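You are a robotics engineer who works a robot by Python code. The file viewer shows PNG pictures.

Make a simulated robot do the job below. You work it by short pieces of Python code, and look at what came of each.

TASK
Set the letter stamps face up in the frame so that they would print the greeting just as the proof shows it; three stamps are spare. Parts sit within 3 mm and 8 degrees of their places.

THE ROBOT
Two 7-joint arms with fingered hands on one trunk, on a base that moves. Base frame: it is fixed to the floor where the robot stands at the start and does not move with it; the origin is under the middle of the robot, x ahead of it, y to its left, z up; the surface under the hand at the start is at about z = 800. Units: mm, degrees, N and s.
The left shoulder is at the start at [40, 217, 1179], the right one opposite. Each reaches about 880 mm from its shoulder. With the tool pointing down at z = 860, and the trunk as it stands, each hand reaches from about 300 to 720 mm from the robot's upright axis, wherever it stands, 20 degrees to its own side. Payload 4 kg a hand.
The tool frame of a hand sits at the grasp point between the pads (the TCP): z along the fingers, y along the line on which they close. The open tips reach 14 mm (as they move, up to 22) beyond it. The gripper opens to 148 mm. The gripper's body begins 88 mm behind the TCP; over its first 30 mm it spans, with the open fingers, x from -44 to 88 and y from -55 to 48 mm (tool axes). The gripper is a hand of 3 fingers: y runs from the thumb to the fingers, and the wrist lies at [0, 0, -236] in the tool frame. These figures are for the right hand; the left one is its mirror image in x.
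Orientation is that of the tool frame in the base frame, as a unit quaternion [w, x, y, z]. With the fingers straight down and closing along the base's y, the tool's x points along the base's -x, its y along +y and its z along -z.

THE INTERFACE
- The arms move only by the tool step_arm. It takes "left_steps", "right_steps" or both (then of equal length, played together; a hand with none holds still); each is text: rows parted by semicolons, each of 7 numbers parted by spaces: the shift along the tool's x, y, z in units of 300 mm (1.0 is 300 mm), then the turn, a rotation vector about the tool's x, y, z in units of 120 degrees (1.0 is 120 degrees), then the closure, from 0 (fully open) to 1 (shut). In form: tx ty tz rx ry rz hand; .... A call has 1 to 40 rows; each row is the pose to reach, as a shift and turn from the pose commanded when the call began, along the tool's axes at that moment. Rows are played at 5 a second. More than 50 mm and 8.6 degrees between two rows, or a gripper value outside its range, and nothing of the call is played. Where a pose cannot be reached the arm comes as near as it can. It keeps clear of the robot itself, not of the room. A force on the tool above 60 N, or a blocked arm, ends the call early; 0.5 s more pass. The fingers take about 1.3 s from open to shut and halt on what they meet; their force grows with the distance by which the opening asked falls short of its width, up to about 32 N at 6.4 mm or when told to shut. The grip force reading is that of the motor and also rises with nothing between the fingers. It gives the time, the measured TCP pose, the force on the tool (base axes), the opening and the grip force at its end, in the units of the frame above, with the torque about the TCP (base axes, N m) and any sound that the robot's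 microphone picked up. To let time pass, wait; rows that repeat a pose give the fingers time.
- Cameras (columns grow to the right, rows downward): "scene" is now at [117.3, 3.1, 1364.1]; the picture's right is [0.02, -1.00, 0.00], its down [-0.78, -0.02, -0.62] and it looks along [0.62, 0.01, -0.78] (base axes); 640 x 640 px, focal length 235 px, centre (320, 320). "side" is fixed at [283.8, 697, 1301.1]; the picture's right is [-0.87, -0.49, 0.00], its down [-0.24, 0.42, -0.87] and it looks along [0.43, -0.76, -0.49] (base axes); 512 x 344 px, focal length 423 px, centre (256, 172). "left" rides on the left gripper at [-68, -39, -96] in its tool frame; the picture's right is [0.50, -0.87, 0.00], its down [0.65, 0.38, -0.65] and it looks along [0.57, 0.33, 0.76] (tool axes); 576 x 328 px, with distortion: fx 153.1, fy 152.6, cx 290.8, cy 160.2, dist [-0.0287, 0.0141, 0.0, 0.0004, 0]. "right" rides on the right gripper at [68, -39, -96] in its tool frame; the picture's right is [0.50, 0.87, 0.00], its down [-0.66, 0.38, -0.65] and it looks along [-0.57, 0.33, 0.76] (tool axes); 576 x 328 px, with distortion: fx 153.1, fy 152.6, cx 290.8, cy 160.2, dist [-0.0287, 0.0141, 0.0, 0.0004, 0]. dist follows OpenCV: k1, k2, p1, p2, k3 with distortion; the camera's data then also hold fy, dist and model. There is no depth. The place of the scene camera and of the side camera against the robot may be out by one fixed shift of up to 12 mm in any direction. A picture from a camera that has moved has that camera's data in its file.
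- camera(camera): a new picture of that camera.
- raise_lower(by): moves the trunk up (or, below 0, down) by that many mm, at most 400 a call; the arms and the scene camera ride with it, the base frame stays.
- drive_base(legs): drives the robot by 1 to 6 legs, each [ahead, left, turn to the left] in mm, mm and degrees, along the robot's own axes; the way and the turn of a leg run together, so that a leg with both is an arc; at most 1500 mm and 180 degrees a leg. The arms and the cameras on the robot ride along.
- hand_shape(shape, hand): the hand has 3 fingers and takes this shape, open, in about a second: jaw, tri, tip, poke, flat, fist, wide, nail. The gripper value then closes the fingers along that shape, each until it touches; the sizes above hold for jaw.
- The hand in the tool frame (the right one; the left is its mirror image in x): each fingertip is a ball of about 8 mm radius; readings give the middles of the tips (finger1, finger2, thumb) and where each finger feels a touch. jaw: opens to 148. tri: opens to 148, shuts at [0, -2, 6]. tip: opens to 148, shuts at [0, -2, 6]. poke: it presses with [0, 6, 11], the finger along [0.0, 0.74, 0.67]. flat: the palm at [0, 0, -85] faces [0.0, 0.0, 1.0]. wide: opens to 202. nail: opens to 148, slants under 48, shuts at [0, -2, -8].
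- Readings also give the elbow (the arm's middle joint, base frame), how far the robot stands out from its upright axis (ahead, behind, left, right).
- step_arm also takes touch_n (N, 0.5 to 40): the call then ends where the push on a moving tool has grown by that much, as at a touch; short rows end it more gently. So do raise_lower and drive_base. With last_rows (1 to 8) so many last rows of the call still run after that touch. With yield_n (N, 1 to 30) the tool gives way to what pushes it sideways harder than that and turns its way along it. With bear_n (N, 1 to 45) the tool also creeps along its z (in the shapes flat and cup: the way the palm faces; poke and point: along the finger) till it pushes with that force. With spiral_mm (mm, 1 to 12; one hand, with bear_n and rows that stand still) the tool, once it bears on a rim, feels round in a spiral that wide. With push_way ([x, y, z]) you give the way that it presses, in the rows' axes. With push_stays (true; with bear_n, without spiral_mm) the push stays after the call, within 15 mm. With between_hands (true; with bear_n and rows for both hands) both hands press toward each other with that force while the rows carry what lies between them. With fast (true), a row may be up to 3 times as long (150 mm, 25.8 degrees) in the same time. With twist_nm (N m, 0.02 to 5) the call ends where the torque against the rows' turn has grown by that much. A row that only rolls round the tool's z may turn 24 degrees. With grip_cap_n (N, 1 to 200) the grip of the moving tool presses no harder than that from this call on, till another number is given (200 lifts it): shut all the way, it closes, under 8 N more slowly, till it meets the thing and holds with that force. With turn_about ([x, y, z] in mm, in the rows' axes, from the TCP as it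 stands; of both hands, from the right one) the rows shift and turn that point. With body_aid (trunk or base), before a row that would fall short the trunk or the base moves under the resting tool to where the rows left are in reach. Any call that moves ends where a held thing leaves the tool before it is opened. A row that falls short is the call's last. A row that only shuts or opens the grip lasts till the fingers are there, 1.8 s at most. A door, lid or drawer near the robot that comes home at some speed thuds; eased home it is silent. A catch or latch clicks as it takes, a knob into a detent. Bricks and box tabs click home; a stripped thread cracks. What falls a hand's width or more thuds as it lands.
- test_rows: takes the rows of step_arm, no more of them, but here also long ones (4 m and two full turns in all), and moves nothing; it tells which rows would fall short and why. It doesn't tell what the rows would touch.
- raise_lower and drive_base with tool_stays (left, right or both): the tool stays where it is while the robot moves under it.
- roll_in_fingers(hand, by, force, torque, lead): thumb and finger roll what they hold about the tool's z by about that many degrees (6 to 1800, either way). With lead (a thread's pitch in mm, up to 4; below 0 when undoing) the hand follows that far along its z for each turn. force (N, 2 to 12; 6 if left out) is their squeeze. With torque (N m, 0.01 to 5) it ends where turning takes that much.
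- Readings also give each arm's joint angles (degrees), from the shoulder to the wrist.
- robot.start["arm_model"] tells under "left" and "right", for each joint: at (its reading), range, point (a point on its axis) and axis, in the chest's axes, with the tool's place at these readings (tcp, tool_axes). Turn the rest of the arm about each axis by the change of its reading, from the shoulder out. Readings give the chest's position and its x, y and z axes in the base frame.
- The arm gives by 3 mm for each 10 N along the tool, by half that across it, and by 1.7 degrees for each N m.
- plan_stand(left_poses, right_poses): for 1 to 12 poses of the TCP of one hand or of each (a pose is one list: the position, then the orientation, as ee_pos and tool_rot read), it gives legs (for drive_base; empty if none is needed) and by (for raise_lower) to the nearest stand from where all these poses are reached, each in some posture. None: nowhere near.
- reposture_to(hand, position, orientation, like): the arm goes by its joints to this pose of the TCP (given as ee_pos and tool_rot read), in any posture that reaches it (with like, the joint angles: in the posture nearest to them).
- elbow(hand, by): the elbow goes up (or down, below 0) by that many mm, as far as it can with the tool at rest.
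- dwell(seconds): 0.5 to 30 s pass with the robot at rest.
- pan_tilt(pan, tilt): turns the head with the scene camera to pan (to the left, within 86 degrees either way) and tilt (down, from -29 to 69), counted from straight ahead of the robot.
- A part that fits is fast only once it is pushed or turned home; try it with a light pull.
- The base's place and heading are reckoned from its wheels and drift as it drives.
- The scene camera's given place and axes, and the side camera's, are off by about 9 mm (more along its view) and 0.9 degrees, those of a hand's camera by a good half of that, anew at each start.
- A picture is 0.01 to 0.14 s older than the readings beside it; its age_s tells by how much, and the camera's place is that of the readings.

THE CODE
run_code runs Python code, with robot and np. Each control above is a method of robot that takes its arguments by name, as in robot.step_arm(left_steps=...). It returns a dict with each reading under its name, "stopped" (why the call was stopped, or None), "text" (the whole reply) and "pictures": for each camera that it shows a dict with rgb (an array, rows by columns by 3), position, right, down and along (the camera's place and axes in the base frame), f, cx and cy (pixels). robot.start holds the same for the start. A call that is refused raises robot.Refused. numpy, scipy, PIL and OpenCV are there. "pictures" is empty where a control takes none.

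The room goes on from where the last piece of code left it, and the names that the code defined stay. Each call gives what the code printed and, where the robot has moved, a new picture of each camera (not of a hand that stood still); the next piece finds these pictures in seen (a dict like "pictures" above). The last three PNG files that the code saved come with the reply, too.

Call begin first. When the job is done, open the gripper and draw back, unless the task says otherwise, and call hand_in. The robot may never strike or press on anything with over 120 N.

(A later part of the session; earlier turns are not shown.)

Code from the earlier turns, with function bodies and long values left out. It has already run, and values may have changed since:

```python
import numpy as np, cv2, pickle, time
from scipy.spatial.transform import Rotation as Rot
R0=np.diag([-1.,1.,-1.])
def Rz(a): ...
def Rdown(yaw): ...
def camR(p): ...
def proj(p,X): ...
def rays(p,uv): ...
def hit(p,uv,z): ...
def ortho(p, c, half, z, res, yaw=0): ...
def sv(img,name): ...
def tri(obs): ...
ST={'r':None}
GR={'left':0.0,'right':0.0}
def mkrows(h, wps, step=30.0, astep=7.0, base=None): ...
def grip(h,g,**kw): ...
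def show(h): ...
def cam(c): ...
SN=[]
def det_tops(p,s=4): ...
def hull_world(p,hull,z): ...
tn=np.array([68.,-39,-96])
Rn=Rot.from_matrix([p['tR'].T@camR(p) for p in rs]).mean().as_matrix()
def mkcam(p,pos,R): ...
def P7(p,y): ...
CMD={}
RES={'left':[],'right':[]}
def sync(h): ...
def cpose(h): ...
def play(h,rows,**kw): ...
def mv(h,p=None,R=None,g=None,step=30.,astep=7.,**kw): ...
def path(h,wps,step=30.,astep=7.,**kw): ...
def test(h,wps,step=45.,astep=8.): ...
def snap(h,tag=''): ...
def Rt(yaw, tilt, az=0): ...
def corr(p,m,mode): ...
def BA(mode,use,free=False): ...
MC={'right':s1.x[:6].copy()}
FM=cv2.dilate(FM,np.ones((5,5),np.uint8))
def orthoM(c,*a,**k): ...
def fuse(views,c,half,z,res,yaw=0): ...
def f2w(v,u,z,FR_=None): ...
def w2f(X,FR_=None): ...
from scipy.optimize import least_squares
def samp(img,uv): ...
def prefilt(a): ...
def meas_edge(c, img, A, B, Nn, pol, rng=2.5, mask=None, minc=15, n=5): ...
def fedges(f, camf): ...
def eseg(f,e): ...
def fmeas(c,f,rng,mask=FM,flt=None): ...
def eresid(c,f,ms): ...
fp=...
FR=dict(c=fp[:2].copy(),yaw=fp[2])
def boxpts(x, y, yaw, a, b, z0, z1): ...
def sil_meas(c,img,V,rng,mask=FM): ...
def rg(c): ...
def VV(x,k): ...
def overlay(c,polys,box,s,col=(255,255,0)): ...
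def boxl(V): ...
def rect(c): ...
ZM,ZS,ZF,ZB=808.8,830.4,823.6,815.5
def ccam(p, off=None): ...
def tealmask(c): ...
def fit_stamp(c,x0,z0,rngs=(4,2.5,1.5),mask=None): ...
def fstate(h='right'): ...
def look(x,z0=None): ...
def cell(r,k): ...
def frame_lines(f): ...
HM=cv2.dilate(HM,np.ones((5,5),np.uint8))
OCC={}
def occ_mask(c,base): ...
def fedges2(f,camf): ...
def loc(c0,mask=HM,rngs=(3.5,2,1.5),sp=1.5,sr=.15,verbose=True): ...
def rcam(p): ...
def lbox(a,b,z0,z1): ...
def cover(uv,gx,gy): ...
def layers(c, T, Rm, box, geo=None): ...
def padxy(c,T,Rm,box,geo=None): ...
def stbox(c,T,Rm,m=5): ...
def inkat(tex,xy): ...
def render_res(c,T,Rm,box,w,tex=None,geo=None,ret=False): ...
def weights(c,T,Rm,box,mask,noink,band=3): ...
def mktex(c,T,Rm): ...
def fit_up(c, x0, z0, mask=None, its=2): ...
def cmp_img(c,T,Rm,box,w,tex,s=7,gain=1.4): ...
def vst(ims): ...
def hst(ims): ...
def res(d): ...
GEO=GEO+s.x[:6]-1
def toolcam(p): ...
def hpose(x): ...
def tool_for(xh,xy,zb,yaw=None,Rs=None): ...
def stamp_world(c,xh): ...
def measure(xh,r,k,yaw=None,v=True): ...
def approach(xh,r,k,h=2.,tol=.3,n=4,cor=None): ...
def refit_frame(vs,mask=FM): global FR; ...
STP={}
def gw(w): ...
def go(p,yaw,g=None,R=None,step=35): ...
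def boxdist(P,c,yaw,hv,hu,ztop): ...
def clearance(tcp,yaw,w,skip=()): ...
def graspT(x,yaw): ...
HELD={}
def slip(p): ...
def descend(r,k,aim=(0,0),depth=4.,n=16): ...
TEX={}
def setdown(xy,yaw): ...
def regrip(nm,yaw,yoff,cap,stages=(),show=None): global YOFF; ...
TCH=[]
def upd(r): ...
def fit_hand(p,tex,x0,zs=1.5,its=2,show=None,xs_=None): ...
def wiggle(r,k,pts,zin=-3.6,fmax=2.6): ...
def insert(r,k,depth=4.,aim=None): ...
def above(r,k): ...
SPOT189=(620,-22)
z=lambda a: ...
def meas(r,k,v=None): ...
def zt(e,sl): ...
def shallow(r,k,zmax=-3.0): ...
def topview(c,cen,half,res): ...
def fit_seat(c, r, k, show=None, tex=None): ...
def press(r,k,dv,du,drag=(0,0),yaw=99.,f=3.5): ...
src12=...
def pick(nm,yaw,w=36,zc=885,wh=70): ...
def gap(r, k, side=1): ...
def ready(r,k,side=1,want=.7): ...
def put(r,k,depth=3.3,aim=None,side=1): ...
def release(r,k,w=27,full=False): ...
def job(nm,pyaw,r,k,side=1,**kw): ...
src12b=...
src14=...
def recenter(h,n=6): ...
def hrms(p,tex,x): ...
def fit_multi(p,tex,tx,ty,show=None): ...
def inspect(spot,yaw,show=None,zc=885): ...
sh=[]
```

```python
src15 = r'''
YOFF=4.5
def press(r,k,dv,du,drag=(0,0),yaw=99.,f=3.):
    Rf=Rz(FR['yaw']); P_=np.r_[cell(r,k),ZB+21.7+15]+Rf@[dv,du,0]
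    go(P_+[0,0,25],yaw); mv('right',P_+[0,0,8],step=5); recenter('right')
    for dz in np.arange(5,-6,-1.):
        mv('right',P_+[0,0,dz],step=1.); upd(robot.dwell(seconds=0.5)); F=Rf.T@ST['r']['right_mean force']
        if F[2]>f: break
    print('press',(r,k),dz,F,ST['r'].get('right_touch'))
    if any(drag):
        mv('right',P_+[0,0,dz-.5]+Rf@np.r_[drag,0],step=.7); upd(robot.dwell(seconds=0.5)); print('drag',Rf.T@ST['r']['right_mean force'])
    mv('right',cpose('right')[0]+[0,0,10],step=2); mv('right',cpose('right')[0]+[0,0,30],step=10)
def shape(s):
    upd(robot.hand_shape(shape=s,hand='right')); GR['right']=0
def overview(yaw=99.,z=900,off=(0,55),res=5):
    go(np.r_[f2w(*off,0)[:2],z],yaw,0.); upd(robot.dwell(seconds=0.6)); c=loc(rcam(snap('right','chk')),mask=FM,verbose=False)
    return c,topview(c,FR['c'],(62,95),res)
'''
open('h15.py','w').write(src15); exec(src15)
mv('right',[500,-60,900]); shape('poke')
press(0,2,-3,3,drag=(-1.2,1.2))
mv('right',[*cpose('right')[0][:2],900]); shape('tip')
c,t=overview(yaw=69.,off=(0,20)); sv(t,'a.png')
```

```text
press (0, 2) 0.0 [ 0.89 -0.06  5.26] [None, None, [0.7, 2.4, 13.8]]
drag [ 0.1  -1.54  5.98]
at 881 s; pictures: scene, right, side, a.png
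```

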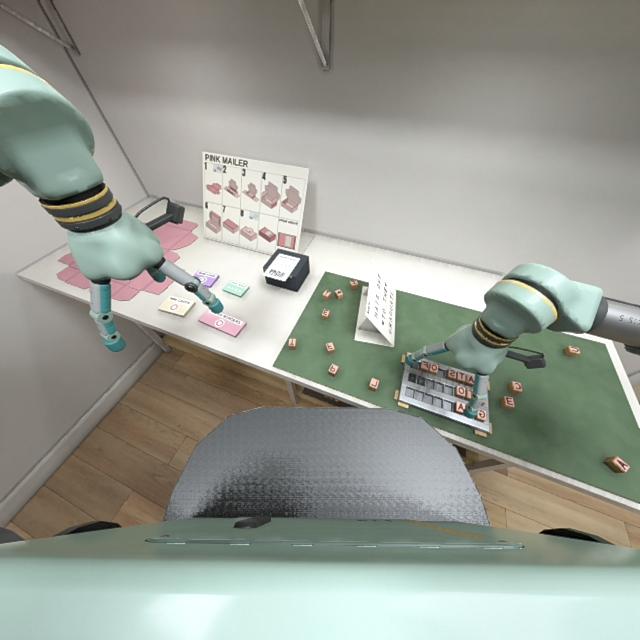

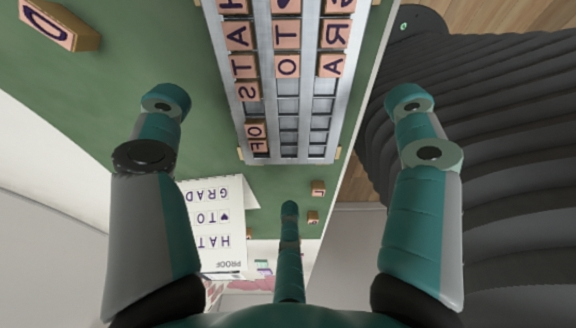

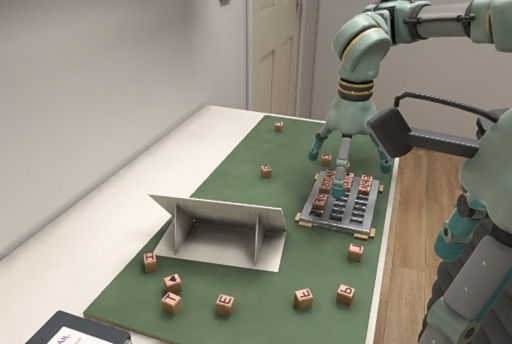

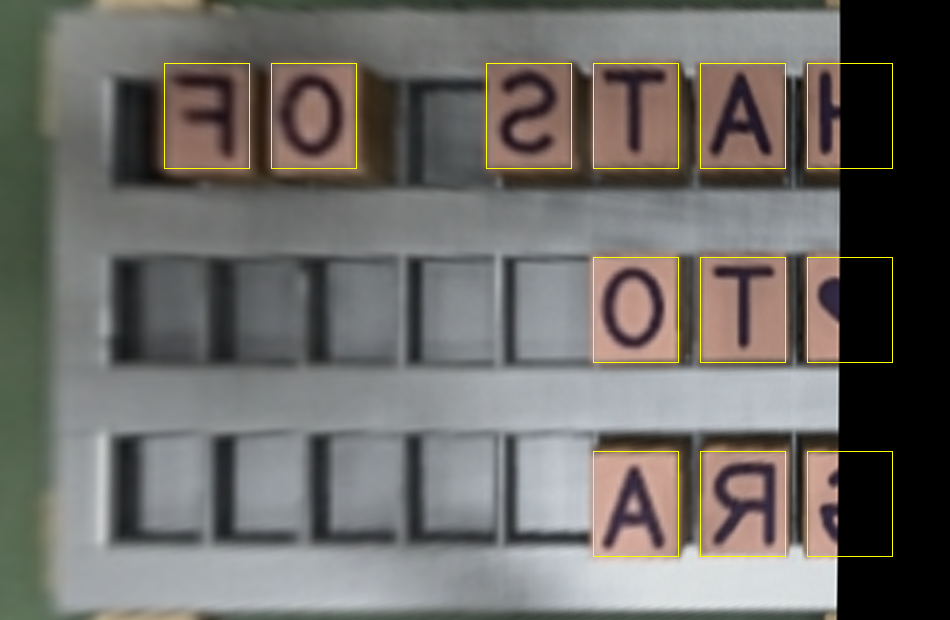

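```python
import pickle
def save_state():
    pickle.dump(dict(MC=MC,fp=fp,STP=STP,OCC=OCC,TEX=TEX,GEO=GEO,Rn=Rn,FM=FM,HM=HM),open('state.pkl','wb'))
save_state()
mv('right',[*cpose('right')[0][:2],1000]); go([510,-230,1000],120,0.)
r=upd(robot.drive_base(legs=[[84,225,0]])); print(r['robot x, y, heading'],r['stopped']); sync('right'); sync('left'); show('right')
vs=[]
for pp,y in [([490,-10,915],150),([490,-20,895],189),([490,-20,895],100),([500,-10,895],50)]:
    go(pp,y,0.); upd(robot.dwell(seconds=0.5)); vs.append(snap('right','reg')); show('right')
fB=refit_frame(vs); print(recenter('right'))
```

```text
[5.4, 303.8, 29.7] None
right t 887.4 p [463.7   7.6 998.3] yaw 119.8 z [ 0. -0. -1.] F [0.4, 0.0, -0.2] w 147.9 gf 0.0 J [76.4, 103.0, -69.1, 128.7, -121.3, 115.0, -11.7]
right t 889.2 p [491.9  -8.6 913.4] yaw 150.0 z [-0.    0.01 -1.  ] F [0.0, 0.6, -0.1] w 147.9 gf 0.1 J [68.4, 101.7, -80.1, 121.8, -120.1, 93.0, -37.3]
right t 891.2 p [492.1 -19.9 894.7] yaw -171.1 z [ 0. -0. -1.] F [-0.8, 0.1, 0.0] w 147.9 gf 0.0 J [62.1, 102.2, -78.5, 120.4, -118.8, 87.3, -75.4]
right t 894.4 p [490.6 -18.7 894.3] yaw 99.8 z [-0.  0. -1.] F [-0.7, 0.8, 0.2] w 147.9 gf 0.1 J [64.4, 102.5, -79.2, 120.7, -118.9, 89.1, 12.7]
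right t 896.9 p [502.3  -8.5 894.9] yaw 49.8 z [-0.  0. -1.] F [0.7, 0.0, -0.2] w 147.9 gf 0.1 J [65.9, 100.2, -79.2, 119.6, -119.8, 91.2, 63.0]
[0.15 0.76 0.11] dz 0.3652291159855234 51 0.10228814870093522
[0.15 0.76 0.1 ] dz 0.3666768584367753 53 0.10996556541681464
[0.16 0.88 0.14] dz 0.31996177171570217 172 0.14340437001542172
[0.15 0.91 0.15] dz 0.2695998861447778 177 0.1464913099623006
[ 1.8   0.98 -0.55  0.13  0.11 -0.09]
at 897 s; pictures: scene, right, left, side
```

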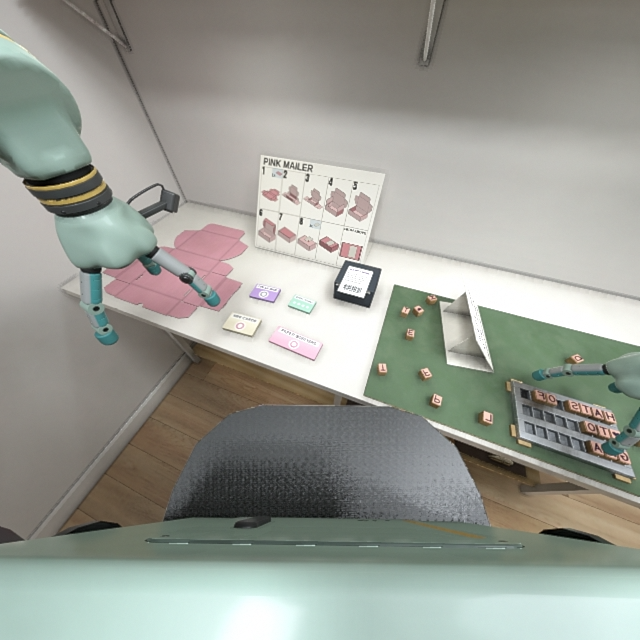

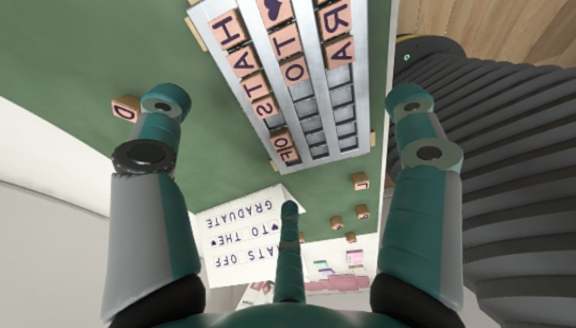

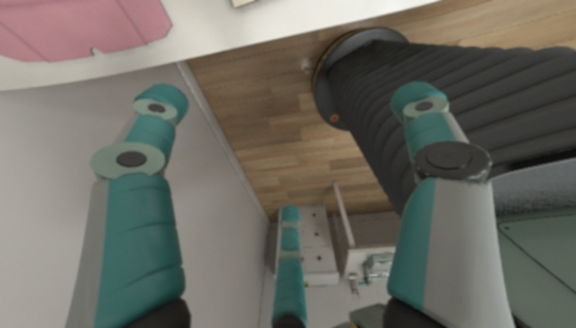

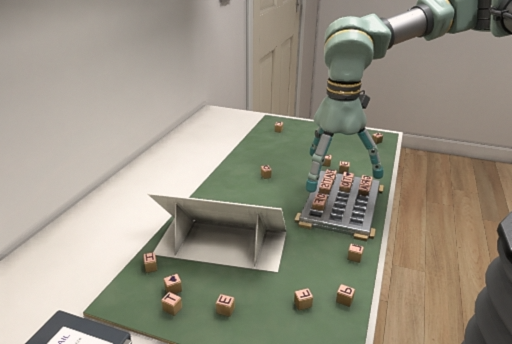

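```python
mv('right',[500,-10,980]); sl_=[]
for pp,y,z in [([430,300,980],130,900),([560,330,980],190,960),([640,330,980],240,960),([640,330,980],150,960),([600,320,980],60,960)]:
    go(pp,y,0.); mv('right',[*pp[:2],z]) if pp[0]>500 else mv('right',[*pp[:2],950]); upd(robot.dwell(seconds=0.5)); sl_.append(snap('right','survey')); show('right'); mv('right',pp)
sv(vst([hst([cv2.resize(p['rgb'][:240,40:540],None,fx=1.4,fy=1.4,interpolation=cv2.INTER_CUBIC) for p in sl_[i:i+2]]) for i in (1,3)]),'a.png')
tiles=[]
for nm,q in dict(F2=(442,268),P=(390,229),T3=(401,365),E2=(540,328),T4=(610,364),h2=(636,330),H2=(700,308)).items():
    best=None
    for p in sl_:
        c=rcam(p); uv=proj(c,[*q,ZS])[0]
        if not(20<uv[0]<556 and 14<uv[1]<300) or FM[int(uv[1])-9:int(uv[1])+9,int(uv[0])-9:int(uv[0])+9].any(): continue
        d=np.linalg.norm(c['position']-[*q,ZS])
        for hl in det_tops(c):
            try: cc,a,rr=hull_world(c,hl,ZS)
            except Exception: continue
            if np.linalg.norm(cc-q)<16 and 240<a<420 and (best is None or d<best[0]): best=(d,c,cc,rr)
    if best is None: print(nm,'none'); continue
    d,c,cc,rr=best; yw=rr[2] if rr[1][0]>rr[1][1] else rr[2]+90
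    x1,er=fit_up(c,[*cc,yw],ZM,its=1); STP[nm]=x1; print(nm,x1,'%.1f'%er,'%.0f'%d)
    t=ortho(c,x1[:2],15,ZS,6,x1[2]).copy(); cv2.putText(t,nm+' %.0f'%x1[2],(2,14),0,.5,(255,255,0),1); tiles.append(t)
sv(hst(tiles),'b.png')
```

```text
right t 902.8 p [432.1 301.  950.1] yaw 129.7 z [-0. -0. -1.] F [0.9, -0.2, -0.7] w 147.9 gf 0.1 J [75.9, 49.2, -68.7, 131.9, -137.7, 131.0, 23.4]
right t 907.1 p [559.6 331.6 959.7] yaw -169.9 z [-0. -0. -1.] F [-0.5, 0.2, 0.5] w 147.9 gf 0.1 J [90.2, 47.0, -85.5, 102.9, -127.7, 116.1, -53.1]
right t 911.1 p [642.5 331.8 958.7] yaw -120.1 z [ 0. -0. -1.] F [0.1, -1.4, -0.7] w 147.9 gf 0.2 J [96.2, 42.5, -96.0, 81.5, -119.8, 107.6, -115.8]
right t 915.8 p [640.7 331.8 959.4] yaw 150.3 z [-0. -0. -1.] F [-0.6, -0.3, -1.1] w 147.9 gf 0.0 J [87.0, 42.6, -81.1, 82.0, -133.5, 118.8, -31.5]
right t 920.5 p [598.5 320.5 960. ] yaw 60.0 z [ 0. -0. -1.] F [-0.6, -0.2, 0.3] w 147.9 gf 0.0 J [79.0, 45.5, -69.3, 94.7, -144.0, 129.8, 59.8]
F2 [442.22 267.48  47.04] 2.9 220
P [389.92 229.02   2.27] 2.8 244
T3 [401.71 362.31  28.44] 11.2 251
E2 [537.04 335.57  10.44] 3.3 240
T4 [606.99 372.04   0.36] 3.3 221
h2 [630.16 340.55  56.9 ] 3.1 227
H2 [695.37 317.49 134.82] 4.0 248
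at 921 s; pictures: scene, right, side, a.png, b.png
```

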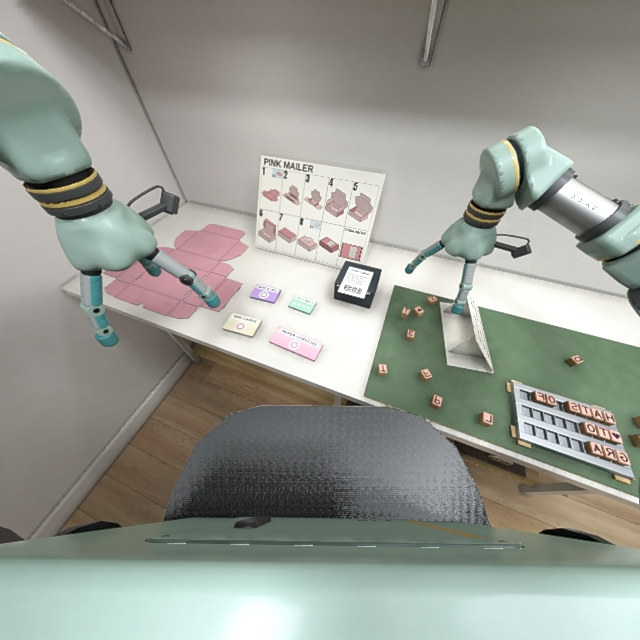

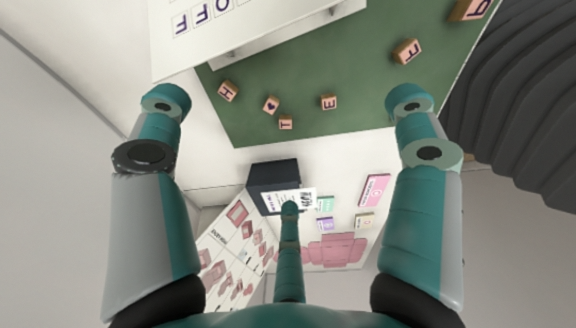

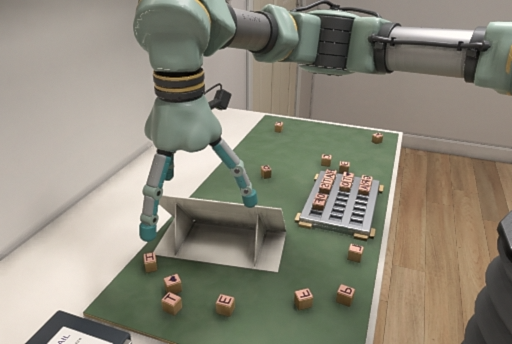

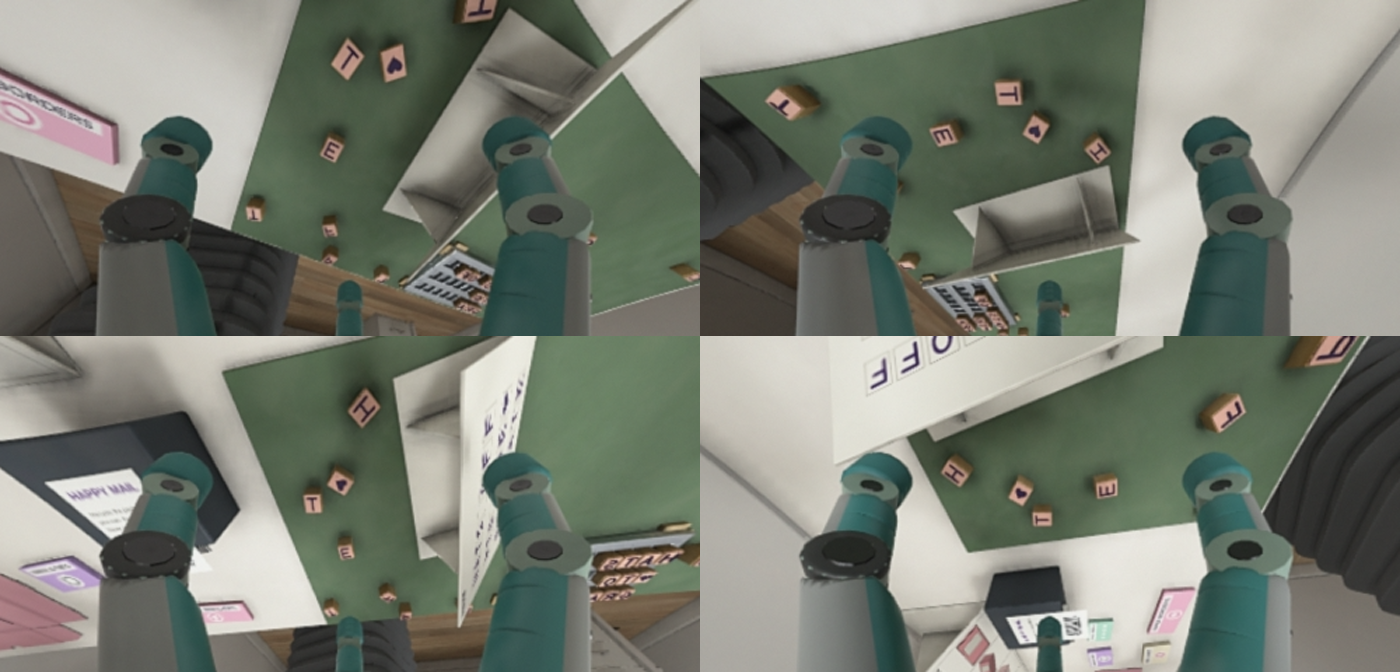

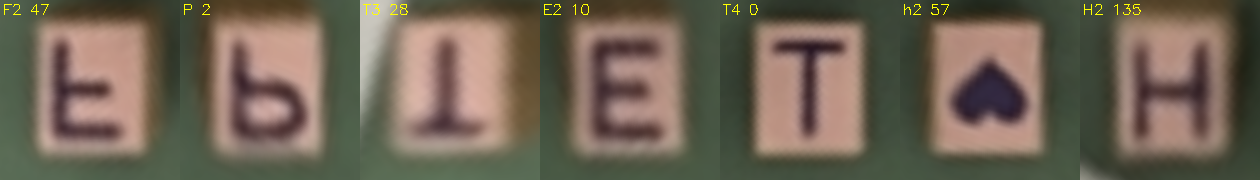

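```python
for nm in ('F2','T3','E2','h2'): STP[nm][2]+=180
C_=[rcam(p) for p in sl_[1:]]
def m2(i,u,v): return (C_[i],((u-700*(i%2))/1.4+40,(v-336*(i//2))/1.4))
rf=tri([m2(0,511,8),m2(1,1109,167),m2(2,393,380),m2(3,934,440)])
rn=tri([m2(0,384,210),m2(1,953,210),m2(2,421,558)])
tf=tri([m2(1,1140,241),m2(2,462,371),m2(3,835,463)])
tn_=tri([m2(0,410,278),m2(2,459,627)])
print('rear far',rf,'rear near',rn,'top far',tf,'top near',tn_)
print('gusset',tri([m2(0,478,68),m2(1,1078,177)]),tri([m2(0,398,192),m2(1,977,205)]))
print('box',hit(C_[2],[m2(2,185,412)[1],m2(2,240,512)[1]],805),tri([m2(2,133,425),m2(3,987,600)]),hit(C_[3],[m2(3,992,572)[1],m2(3,1060,567)[1]],805))
sv(cv2.resize(cam('side')['rgb'][40:250,110:290],None,fx=4,fy=4,interpolation=cv2.INTER_CUBIC),'a.png')
```

```text
rear far [714.9  292.38 811.62] rear near [505.16 221.27 804.72] top far [719.51 280.54 924.89] top near [517.8  216.58 928.52]
gusset [680.14 274.69 806.71] [529.77 209.96 776.52]
box [[690.93 487.14 805.  ]
 [584.66 470.55 805.  ]] [689.6  495.47 855.43] [[691.52 482.94 805.  ]
 [582.86 472.37 805.  ]]
at 921 s; pictures: a.png
```

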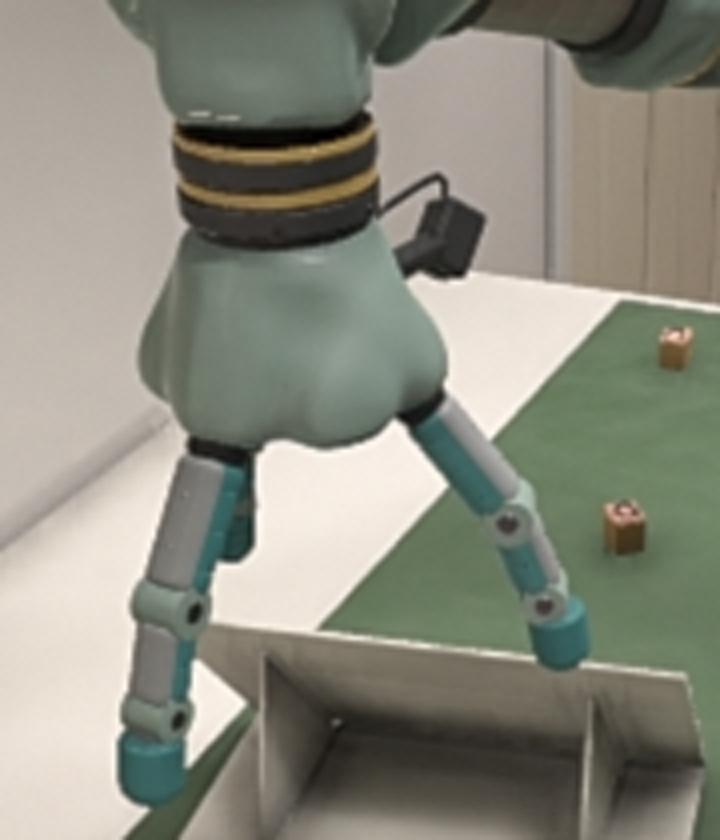

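```python
tc_=toolcam(SN[-1] if SN[-1]['h']=='right' else sl_[0])
def onpl(uv):
    v=rays(tc_,uv)[0]; t=(-10-tc_['position'][0])/v[0]; return tc_['position']+v*t
for w,uvs in ((25,[(250,141),(197,157)]),(59,[(229,132),(163,155)]),(148,[(161,104),(146,154)])): print(w,[onpl(u) for u in uvs])
src16 = r'''
def handpts(w):
    r=w/2+8; k=np.interp(w,[12,25,59,148],[50,53,62,64]); kz=np.interp(w,[12,25,59,148],[36,37,38,40]); P=[]
    chain=[(r,-6),(r+(14 if w<100 else 0),8),(k,kz),(36,90)]
    for a in (30,150,270):
        d=np.array([np.cos(np.radians(a)),np.sin(np.radians(a))])
        for A,B in zip(chain[:-1],chain[1:]):
            for s in np.linspace(0,1,6): P.append([*(d*(A[0]+s*(B[0]-A[0]))),A[1]+s*(B[1]-A[1]),12.])
    for a in np.arange(0,360,20):
        for z in (98,112,126,150,180): P.append([36*np.cos(np.radians(a)),36*np.sin(np.radians(a)),z,14.])
    for s in np.linspace(0,1,5): P.append([-68*(.5+.55*s),-39*(.5+.55*s),120-16*s,10+10*s])
    return np.array(P)
ca=np.array([np.cos(np.radians(18)),np.sin(np.radians(18)),0]); cn=np.array([-ca[1],ca[0],0])
CP=[]
for a in np.linspace(555,774,56):
    for s in np.linspace(0,1,40): CP.append(ca*a+cn*(-58+s*104)+[0,0,810+s*118])
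    for n in np.linspace(-58,58,25): CP.append(ca*a+cn*n+[0,0,811])
for a in (597,731.7):
    for s in np.linspace(0,1,30):
        for n in np.linspace(-58+s*104,52-6*s,12): CP.append(ca*a+cn*n+[0,0,810+s*112])
for x_ in np.linspace(583,692,20):
    for z in (810,830,860): CP.append([x_,470+(x_-583)*.12,z])
from scipy.spatial import cKDTree
CT=cKDTree(np.array(CP))
def cardgap(p,R,w):
    H=handpts(w); W=p+H[:,:3]@(R@R0.T).T
    return (CT.query(W)[0]-H[:,3]).min()
'''
open('h16.py','w').write(src16); exec(src16)
for nm,y in (('F2',47),('T3',28),('E2',10),('T4',180),('h2',57),('H2',135),('H2',-45)):
    T=graspT(STP[nm],y); print(nm,y,'stamps',clearance(T,y,36,(nm,)),'card',[round(cardgap(T+[0,0,dz],Rdown(y),w)) for dz,w in ((0,36),(20,60),(50,60),(80,60))])
for tl in (8,12,16):
    y=-45; Rtl=Rot.from_rotvec(-np.radians(tl)*ca).as_matrix(); T=graspT(STP['H2'],y)-[0,0,3]; R=Rtl@Rdown(y)
    print(tl,R[:,2],[round(cardgap(T-R[:,2]*d,R,36)) for d in (0,20,50,80,120)])
```

```text
25 [array([-10.  , -32.5 ,  14.09]), array([-10. , -51.5,  40.3])]
59 [array([-10.  , -45.24,  14.15]), array([-10.  , -61.93,  45.22])]
148 [array([-10.  , -79.29,  15.22]), array([-10.  , -66.33,  47.29])]
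F2 47 stamps (np.float64(10.61264612916015), 'P') card [34, 24, 12, 18]
T3 28 stamps (np.float64(33.76807431596343), 'F2') card [118, 113, 108, 110]
E2 10 stamps (np.float64(20.066369048518247), 'T4') card [34, 29, 30, 35]
T4 180 stamps (np.float64(-1.199095491345279), 'h2') card [30, 31, 43, 64]
h2 57 stamps (np.float64(7.811336697011193), 'T4') card [-8, 12, 20, 25]
H2 135 stamps (np.float64(14.366252098258816), 'h2') card [-5, -11, -9, -10]
H2 -45 stamps (np.float64(30.845160245916485), 'h2') card [-7, 6, 0, 3]
8 [ 0.04 -0.13 -0.99] [5, 12, 15, 21, 33]
12 [ 0.06 -0.2  -0.98] [9, 14, 21, 27, 40]
16 [ 0.09 -0.26 -0.96] [9, 15, 25, 33, 48]
at 921 s; pictures: none, as the robot has not moved
```

```python
src17 = r'''
ZH=985
def high(xy,yaw,g=None):
    p0,_=cpose('right'); mv('right',[*p0[:2],ZH],step=20); go([*xy,ZH],yaw,g,step=28)
def jobL(nm,pyaw,r,k,side=1,**kw):
    sh=[]; high(graspT(STP[nm],pyaw)[:2],pyaw,gw(56)); pick(nm,pyaw,wh=56,**kw)
    high(SPOT189,FR['yaw']+180); inspect(SPOT189,FR['yaw']+180,show=sh); sv(sh[0],'a.png')
    t=put(r,k,side=side); sv(hst([t,sh[0]]),'a.png')
'''
open('h17.py','w').write(src17); exec(src17)
print([round(cardgap(np.r_[cell(1,7),z],Rdown(189),w)) for z,w in ((845,25),(885,148))])
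jobL('F2',47,1,7,side=0)
```

```text
[49, 33]
F2 fit [441.94 267.09  47.22] moved [-0.29 -0.39  0.19] rms 3.2 cmd-real [ 0.91 -0.28  1.78]
in hand: top [  5.24  11.26 -15.09] rot [ 3.8  -6.61 -1.03] bottom [  7.74  12.67 -36.6 ] rms 8.9
in hand: top [-1.56  4.76 -4.88] rot [ 0.56 -0.25 -0.03] bottom [ -1.46   4.97 -26.58] rms 4.4
in hand: top [-1.14  4.05 -3.79] rot [-0.06  0.48 -0.02] bottom [ -1.32   4.03 -25.49] rms 4.4
in hand: top [ 0.16  4.89 -4.69] rot [-0.25 -0.08 -0.29] bottom [  0.19   4.8  -26.39] rms 4.5
touch x -0.02 y 8.63 z [6.1  4.95 4.83] fy [7.73 6.73] off [-0.34  0.27  0.95 -0.25 -0.13 -0.15]
in hand: top [-0.19  7.75 -4.13] rot [-1.38  0.26  0.17] bottom [ -0.28   7.22 -25.82] rms 7.3
 e 0.3 0.1 8.4 F -0.3 -0.3 0.2 s 0.2 0.1
 e -0.6 0.6 3.4 F 0.2 0.0 -0.2 s 0.7 0.5
 e -0.2 0.6 1.9 F -0.2 0.1 -0.1 s 0.5 0.6
 e -0.9 0.3 0.2 F -0.1 -0.1 -0.2 s 0.5 0.6
 e -0.7 0.2 -0.3 F -0.1 -0.0 0.2 s 0.5 0.6
 e 0.3 0.1 -1.3 F 0.3 0.0 0.2 s 0.7 0.3
 e -0.5 -0.7 -3.2 F 0.5 -0.1 -0.2 s 0.7 0.2
  down  e -0.3 0.1 -4.1 F 0.5 -0.1 0.2 s 0.5 0.2
F2 in
w 27.6 gf 0.1 tips [[18.8, 11.3, 6.0], [-19.1, 11.3, 6.1], [-0.6, -21.7, 5.8]] touch None F [-0.42, -0.24, -0.25]
frame off [-0.5  -0.62 -0.41  0.03 -0.    0.01]
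at 968 s; pictures: scene, right, side, a.png
```

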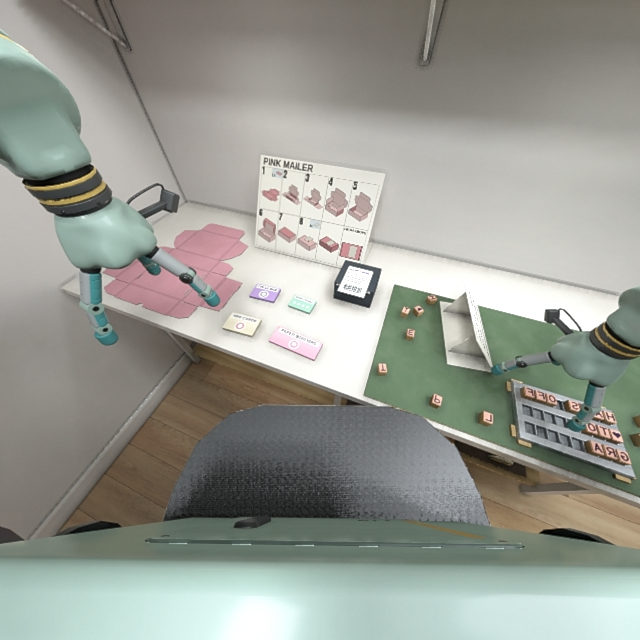

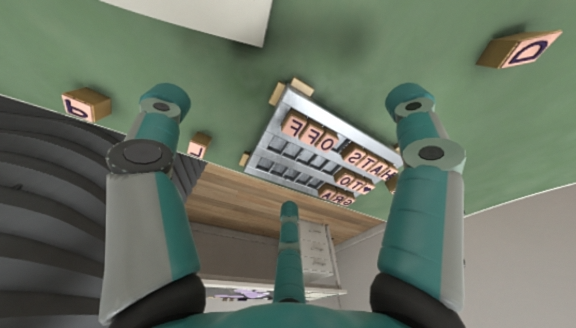

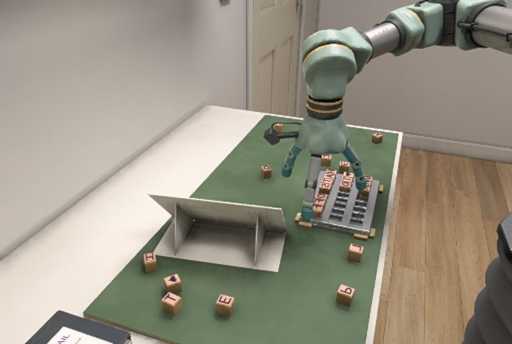

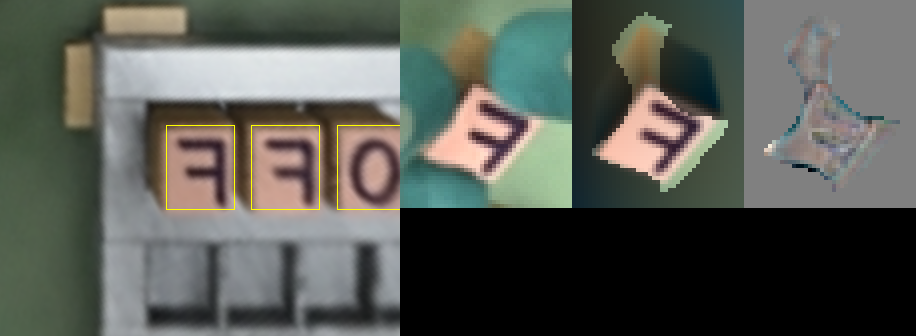

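```python
src12c=src12b.replace("xp=fit_hand(snap('right','pre'),tex,[0,YOFF,-4.5,0,0,0],its=1)","pq=snap('right','pre'); xp=fit_hand(pq,tex,min([[a,YOFF+b,-4.8,0,0,0] for a in (-3,-1.5,0,1.5,3) for b in (-2,0,2)],key=lambda q:hrms(pq,tex,q)),its=1)")
src12c=src12c[:src12c.index('def inspect')]
open('h18.py','w').write(src12c); exec(src12c)
jobL('T3',28,0,4)
```

```text
T3 fit [400.89 363.42  28.28] moved [-0.83  1.11 -0.17] rms 8.8 cmd-real [0.41 1.28 0.15]
Traceback (most recent call last):
  File "code65", line 5, in <module>
    jobL('T3',28,0,4)
    ~~~~^^^^^^^^^^^^^
RuntimeError: bad fit
at 978 s; pictures: scene, right, side
```

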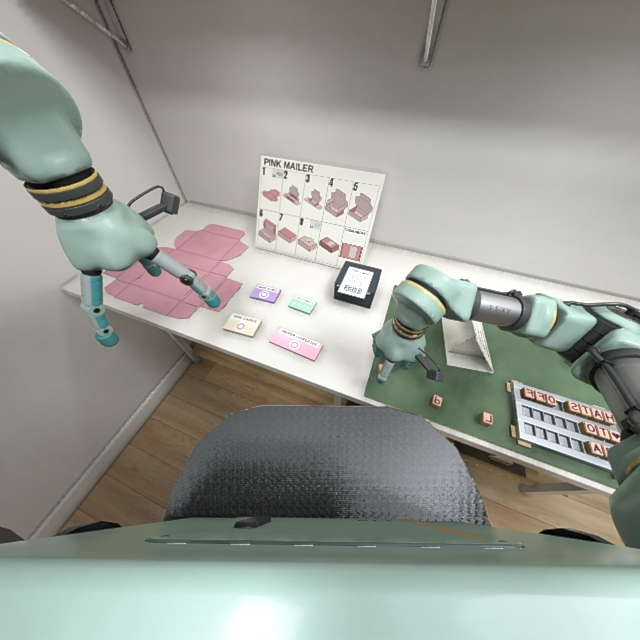

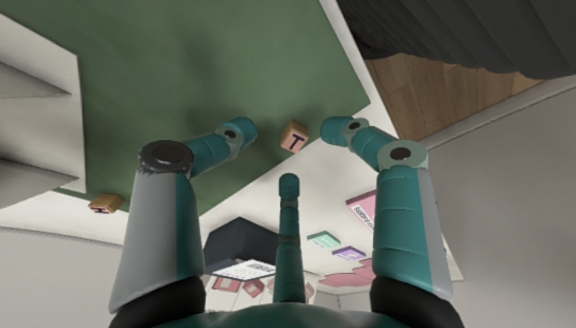

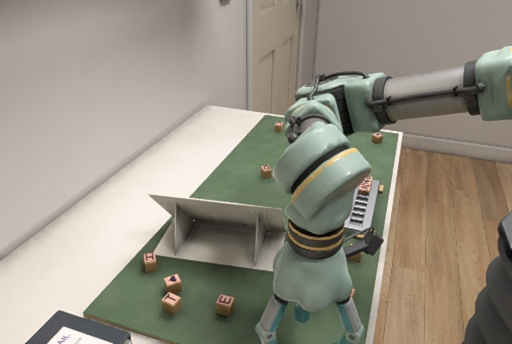

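```python
src19 = r'''
def tealmask(c):
    a=c['rgb'].astype(float); m=(a[...,2]>a[...,0]*1.25+3)&(a[...,1]>a[...,0]*1.25)&(a[...,2]>0.85*a[...,1])
    m=cv2.dilate(m.astype(np.uint8),np.ones((3,3),np.uint8))
    wh=(a[...,1]>140)&(abs(a[...,0]-a[...,1])<14)&(a[...,1]-a[...,2]<22)
    wh=cv2.morphologyEx(wh.astype(np.uint8),cv2.MORPH_OPEN,np.ones((3,3),np.uint8))
    return m|cv2.dilate(wh,np.ones((5,5),np.uint8))
'''
open('h19.py','w').write(src19); exec(src19)
sh=[]; pick('T3',28,wh=56)
high(SPOT189,FR['yaw']+180); inspect(SPOT189,FR['yaw']+180,show=sh); sv(sh[0],'a.png')
t=put(0,4); sv(hst([t,sh[0]]),'a.png')
```

```text
T3 fit [401.21 363.33  28.4 ] moved [-0.5   1.02 -0.04] rms 3.0 cmd-real [-0.14  0.73 -0.7 ]
in hand: top [-0.    4.62 -4.58] rot [-0.14  0.52 -0.57] bottom [ -0.2    4.57 -26.28] rms 5.2
touch x 0.08 y 11.13 z [5.87 5.08 5.9 ] fy [8.9  8.87] off [ 1.18 -1.1   0.46  0.1   0.12  0.09]
in hand: top [-0.02 12.17 -3.48] rot [-10.14  -0.1    1.96] bottom [  0.08   8.35 -24.84] rms 7.0
 e -0.4 2.0 7.5 F -0.1 -0.1 0.1 s -0.1 -0.1 n6
 e -0.3 0.7 3.9 F -0.1 0.1 -0.3 s -0.0 -0.1 n6
 e 0.7 0.6 1.7 F 0.1 -0.1 0.0 s -0.0 -0.1 n6
 e -1.7 0.5 1.4 F 0.2 0.3 -0.3 s -0.0 -0.1 n6
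 e 1.2 0.0 1.2 F 0.2 -0.3 -0.1 s -0.0 -0.0 n6
 e -1.4 0.3 2.2 F -0.5 -0.1 0.1 s -0.3 0.2 n6
 e -0.7 0.5 1.3 F -0.1 -0.3 0.2 s -0.3 0.3 n7
 e 0.3 0.6 -0.5 F -0.1 -1.2 1.9 s 0.1 0.3 n6
  side (0, 0) e 0.4 0.1 -0.6 F 0.7 -0.3 1.4 s -0.4 0.3 n6
  down  e 0.1 -0.0 -2.6 F 0.1 -0.3 0.5 s -0.7 0.3 n6
  down  e -0.4 0.1 -2.9 F 2.4 0.5 0.1 s -0.1 -0.1 n6
  down  e -0.5 0.1 -2.9 F 2.2 -0.1 0.2 s -0.0 -0.1 n6
  down  e -0.5 -0.8 -4.2 F 2.4 0.5 0.2 s -0.2 0.2 n6
T3 in
  gap -1.0 e -1.2 0.3 -3.8 F 1.7 -0.4 0.3 s 0.1 -0.4 n6
  gap -0.1 e -0.7 -0.2 -3.0 F 0.6 -0.1 -0.5 s -0.1 -0.4 n6
  gap -0.1 e -0.9 0.1 -2.5 F 0.7 -0.2 -0.2 s -0.1 -0.2 n6
  gap 0.4 e -1.3 0.1 -1.9 F 1.7 0.0 -0.1 s -0.2 -0.3 n6
  gap 1.1
w 27.4 gf 0.1 tips [[19.0, 10.6, 6.1], [-19.2, 11.0, 5.9], [0.1, -21.1, 5.6]] touch None F [0.7, -0.12, -0.11]
frame off [ 0.56 -0.06  0.05  0.03 -0.09  0.04]
at 1029 s; pictures: scene, right, side, a.png
```

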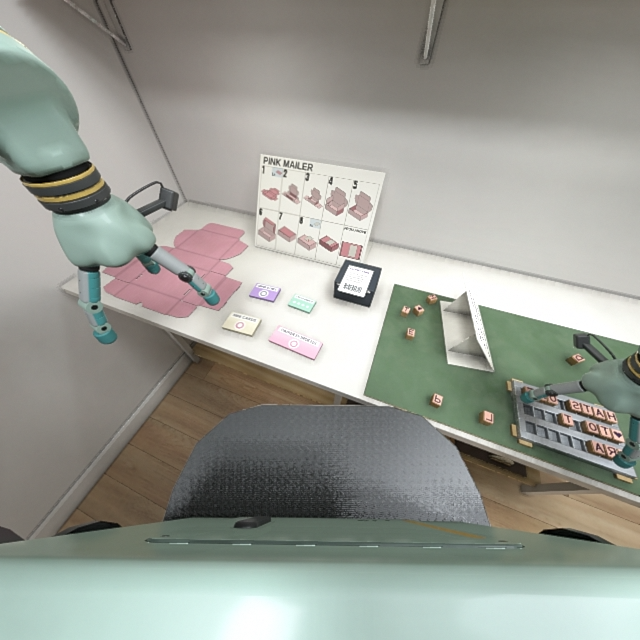

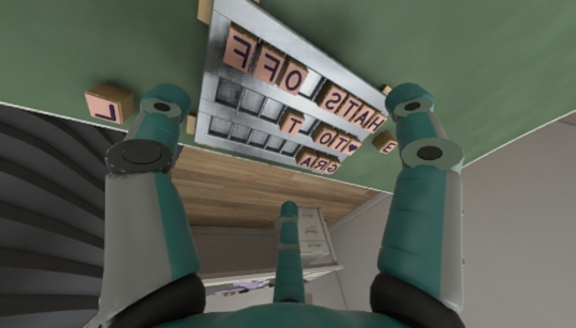

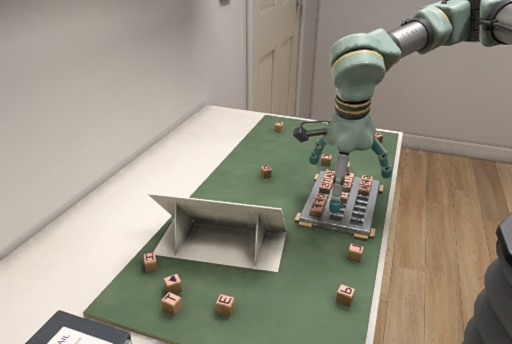

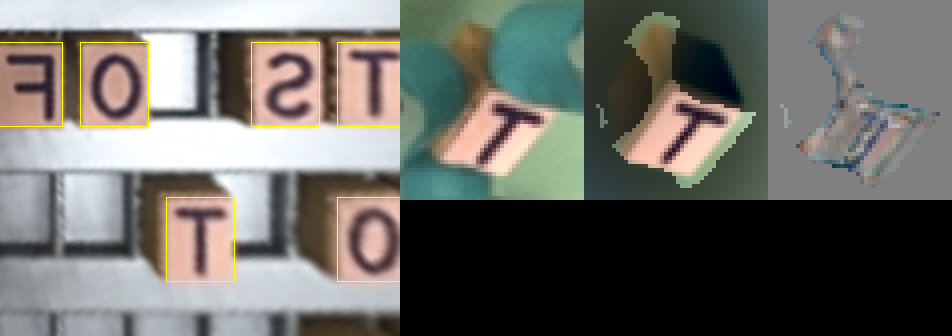

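```python
src20 = r'''
LOFF={}; ZL=ZB+21.7
_gv,_gu=np.meshgrid(np.arange(-9,9.1,.6),np.arange(-7.2,7.3,.6),indexing='ij'); _gv=_gv.ravel(); _gu=_gu.ravel()
def letter_shift(c,key,img,mask):
    tex,yw=TEX[key]; sg=1 if abs(yw-FR['yaw'])<90 else -1; r,k=key
    t=inkat(tex,np.stack([sg*_gv,sg*_gu],-1)); o=LOFF.get(key,np.zeros(2))
    W=lambda d:f2w(r*fp[7]+_gv+d[0],(k-3.5)*fp[6]+_gu+d[1],ZL)
    uv=proj(c,W(o))
    if uv.min()<3 or uv[:,0].max()>572 or uv[:,1].max()>324: return None
    ok=mask[uv[:,1].astype(int),uv[:,0].astype(int)]==0
    if ok.mean()<.9: return None
    v=c['position']-W(o).mean(0)
    if v[2]/np.linalg.norm(v)<.55: return None
    def res(d):
        a=samp(img,proj(c,W(d-10))[ok]); A=np.c_[t[ok],np.ones(ok.sum()),_gv[ok],_gu[ok]]
        co=np.linalg.lstsq(A,a,rcond=None)[0]; return (A@co-a)/max(co[1],20)
    d0=min([o+[a,b] for a in (-1.5,0,1.5) for b in (-1.5,0,1.5)],key=lambda d:np.sum(res(d+10)**2))
    s=least_squares(res,d0+10,diff_step=.005,max_nfev=10); er=np.sqrt(np.mean(s.fun**2))
    return (s.x-10,er) if er<.13 else None
def loc(c0,mask=HM,rngs=(3.5,2,1.5),sp=1.5,sr=.15,verbose=True,letters=True):
    img=prefilt(c0['rgb'][...,2]); d=np.zeros(6); R0_=camR(c0)
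    mk=lambda d:mkcam(c0,c0['position']+d[:3],Rot.from_rotvec(np.radians(d[3:])).as_matrix()@R0_)
    LP=[];LU=[]
    if letters:
        imr=prefilt(c0['rgb'][...,0])
        for key in OCC:
            q=letter_shift(c0,key,imr,mask) if key in LOFF else None
            if q:
                LP.append(f2w(key[0]*fp[7]+LOFF[key][0],(key[1]-3.5)*fp[6]+LOFF[key][1],ZL)); LU.append(proj(c0,f2w(key[0]*fp[7]+q[0][0],(key[1]-3.5)*fp[6]+q[0][1],ZL))[0])
    for rng in rngs:
        c=mk(d); mm=occ_mask(c,mask); ms=[]
        for e in fedges2(fp,w2f(c['position'])):
            A,B,N=eseg(fp,e); m=meas_edge(c,img,A,B,N,1,rng=rng,mask=mm,minc=10)
            if m: ms.append((e,m[0],m[1],(A+B)/2))
        M=np.array([m[3] for m in ms]).reshape(-1,3); U=np.array([m[1] for m in ms]).reshape(-1,2); Nn=np.array([m[2] for m in ms]).reshape(-1,2)
        def res(d):
            cc=mk(d); return np.r_[((proj(cc,M)-U)*Nn).sum(1) if len(ms) else [],(proj(cc,LP)-LU).ravel()*.8 if LP else [],d[:3]*.3/sp,d[3:]*.3/sr]
        s=least_squares(res,d,loss='soft_l1',f_scale=.25); d=s.x
    c=mk(d); c['d']=d; c['n']=len(ms)+2*len(LP); c['nl']=len(LP); c['err']=np.median(abs(s.fun[:-6])); c['ms']=ms
    h=c0['h']; Rc=camR(c)@Rot.from_rotvec(np.radians(MC[h][3:])).as_matrix().T@Rn.T
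    c['vR']=Rc; c['vp']=c['position']-Rc@(tn+MC[h][:3])
    if verbose: print('loc n',c['n'],'letters',len(LP),'err %.2f'%c['err'],'d',d)
    return c
def learn(c,mask=FM,keys=None):
    imr=prefilt(c['rgb'][...,0]); out={}
    for key in (OCC if keys is None else keys):
        q=letter_shift(c,key,imr,mask)
        if q: out[key]=q[0]
    return out
_rel=release
def release(r,k,w=27):
    t=_rel(r,k,w); c=loc(rcam(SN[-1]),mask=FM,verbose=False); o=learn(c)
    print('shifts',{OCC[q]:np.round(v-LOFF.get(q,0),1).tolist() for q,v in o.items() if q not in LOFF or np.abs(v-LOFF[q]).max()>.7})
    if (r,k) in o: LOFF[(r,k)]=o[(r,k)]
    return t
'''
open('h20.py','w').write(src20); exec(src20)
pchk=SN[-1]
go([505,-5,885],189.4,0.); upd(robot.dwell(seconds=0.6)); pk2=snap('right','chk')
go([480,-30,885],189.4,0.); upd(robot.dwell(seconds=0.6)); pk3=snap('right','chk')
acc={}
for p in (pchk,pk2,pk3):
    c=loc(rcam(p),mask=FM,letters=False)
    for q,v in learn(c).items(): acc.setdefault(q,[]).append(v)
for q in sorted(OCC):
    if q in acc: LOFF[q]=np.mean(acc[q],0); print(q,OCC[q],np.round(acc[q],2).tolist())
pi=[p for p in SN if p['tag']=='ins'][-4:]
for p in pi: loc(rcam(p),letters=False); c=loc(rcam(p))
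sv(overlay(c,frame_lines(fp),(130,0,450,230),2),'a.png')
```

```text
loc n 34 letters 0 err 0.10 d [ 0.56 -0.06  0.05  0.03 -0.09  0.04]
loc n 34 letters 0 err 0.08 d [ 0.21  0.01 -0.21  0.01 -0.06  0.02]
loc n 35 letters 0 err 0.13 d [ 0.98 -0.04  0.21  0.01 -0.03 -0.09]
(-1, 0) G [[-1.08, -1.4], [-1.29, -1.15], [-1.03, -1.36]]
(-1, 1) R [[-0.6, -1.65], [-0.91, -1.4], [-0.52, -1.44]]
(-1, 2) A2 [[-1.02, -0.7], [-1.26, -0.52], [-0.98, -0.46]]
(0, 0) h1 [[0.2, -1.29], [0.09, -1.01], [0.37, -1.39]]
(0, 1) T2 [[-1.16, -1.53], [-1.4, -1.17], [-0.82, -1.36]]
(0, 2) O1 [[-0.02, -0.49], [-0.17, -0.18], [0.21, -0.22]]
(0, 4) T3 [[-0.13, 0.23], [-0.33, 0.44], [0.25, 0.56]]
(1, 0) H1 [[-0.28, -1.56], [-0.5, -1.31], [0.03, -1.51]]
(1, 1) A [[-0.44, -0.96], [-0.62, -0.64], [-0.22, -0.81]]
(1, 2) T1 [[0.32, -0.79], [0.15, -0.53], [0.76, -0.63]]
(1, 3) S [[0.37, -0.56], [0.22, -0.27], [0.78, -0.31]]
(1, 5) O2 [[-0.28, -0.29], [-0.47, -0.08], [0.21, 0.04]]
(1, 6) F1 [[-0.44, 0.2], [-0.58, 0.42], [0.12, 0.54]]
(1, 7) F2 [[-0.34, 0.67], [-0.5, 0.85]]
loc n 6 letters 0 err 0.07 d [ 0.68  0.72  0.27  0.01 -0.04  0.09]
loc n 12 letters 3 err 0.15 d [ 0.23  0.86 -0.18 -0.02 -0.03  0.14]
loc n 6 letters 0 err 0.07 d [ 0.41  0.22  0.17  0.01 -0.03  0.1 ]
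loc n 12 letters 3 err 0.15 d [-0.36  0.27 -0.3  -0.01 -0.04  0.13]
loc n 6 letters 0 err 0.07 d [ 1.1   0.65  0.33  0.01 -0.05  0.09]
loc n 12 letters 3 err 0.16 d [ 0.51  0.79 -0.18 -0.01 -0.04  0.16]
loc n 6 letters 0 err 0.07 d [ 0.53  0.12  0.27  0.   -0.04  0.1 ]
loc n 13 letters 3 err 0.17 d [-0.2   0.19 -0.1   0.   -0.01  0.21]
at 1033 s; pictures: scene, right, side, a.png
```

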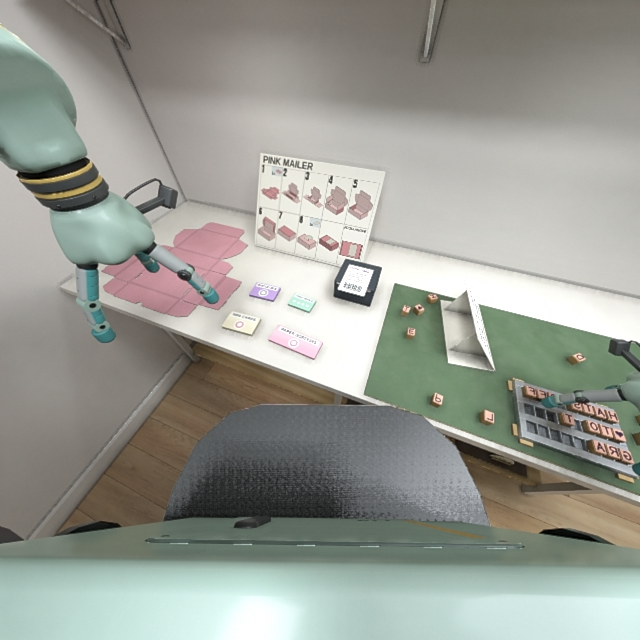

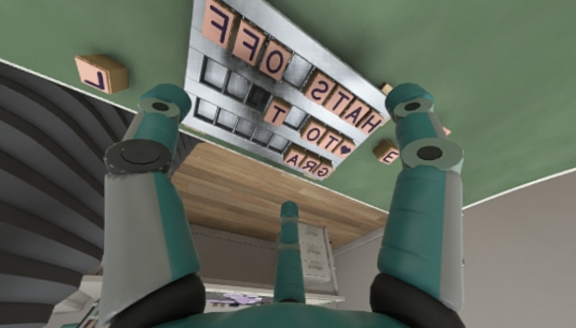

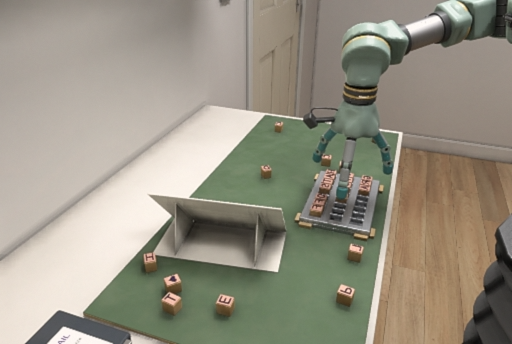

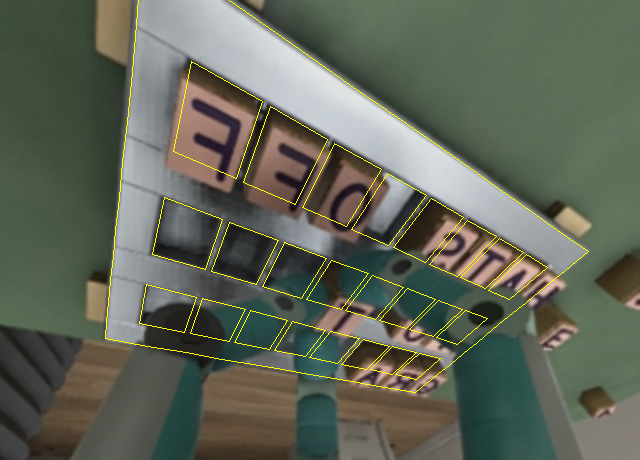

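```python
ZL=ZB+21.7+1.6; LOFF.clear(); acc={}
for p in (pchk,pk2,pk3):
    c=loc(rcam(p),mask=FM,letters=False,verbose=False)
    for q,v in learn(c).items(): acc.setdefault(q,[]).append(v)
for q in acc: LOFF[q]=np.mean(acc[q],0)
print({OCC[q]:np.round(v,1).tolist() for q,v in LOFF.items()})
y=STP['H2'][2]-180; Rtl=Rot.from_rotvec(-np.radians(12)*ca).as_matrix(); RH=Rtl@Rdown(y); TH=graspT(STP['H2'],y)-[0,0,3.5]
high((600,250),60,gw(50))
wp=[(np.r_[TH[:2]+[-10,30],ZH],Rdown(y),None),(TH-RH[:,2]*140,RH,None),(TH,RH,None)]
print(test('right',wp)['text'][:400])
```

```text
{'A': [-0.0, 0.5], 'H1': [0.1, 0.1], 'T1': [0.7, 0.4], 'S': [0.9, 0.4], 'O2': [0.2, 0.1], 'F1': [0.1, 0.4], 'h1': [1.1, 0.3], 'T2': [-0.3, -0.1], 'O1': [0.9, 0.7], 'G': [0.2, 0.2], 'R': [0.6, -0.2], 'A2': [0.2, 0.5], 'F2': [0.0, 0.7], 'T3': [0.7, 0.9]}
every row is in reach
right fingertips at the last pose, as now bent (base frame): [[683.0, 346.0, 819.0], [723.0, 307.0, 829.0], [668.0, 291.0, 829.0]]
at 1039 s; pictures: scene, right, side
```

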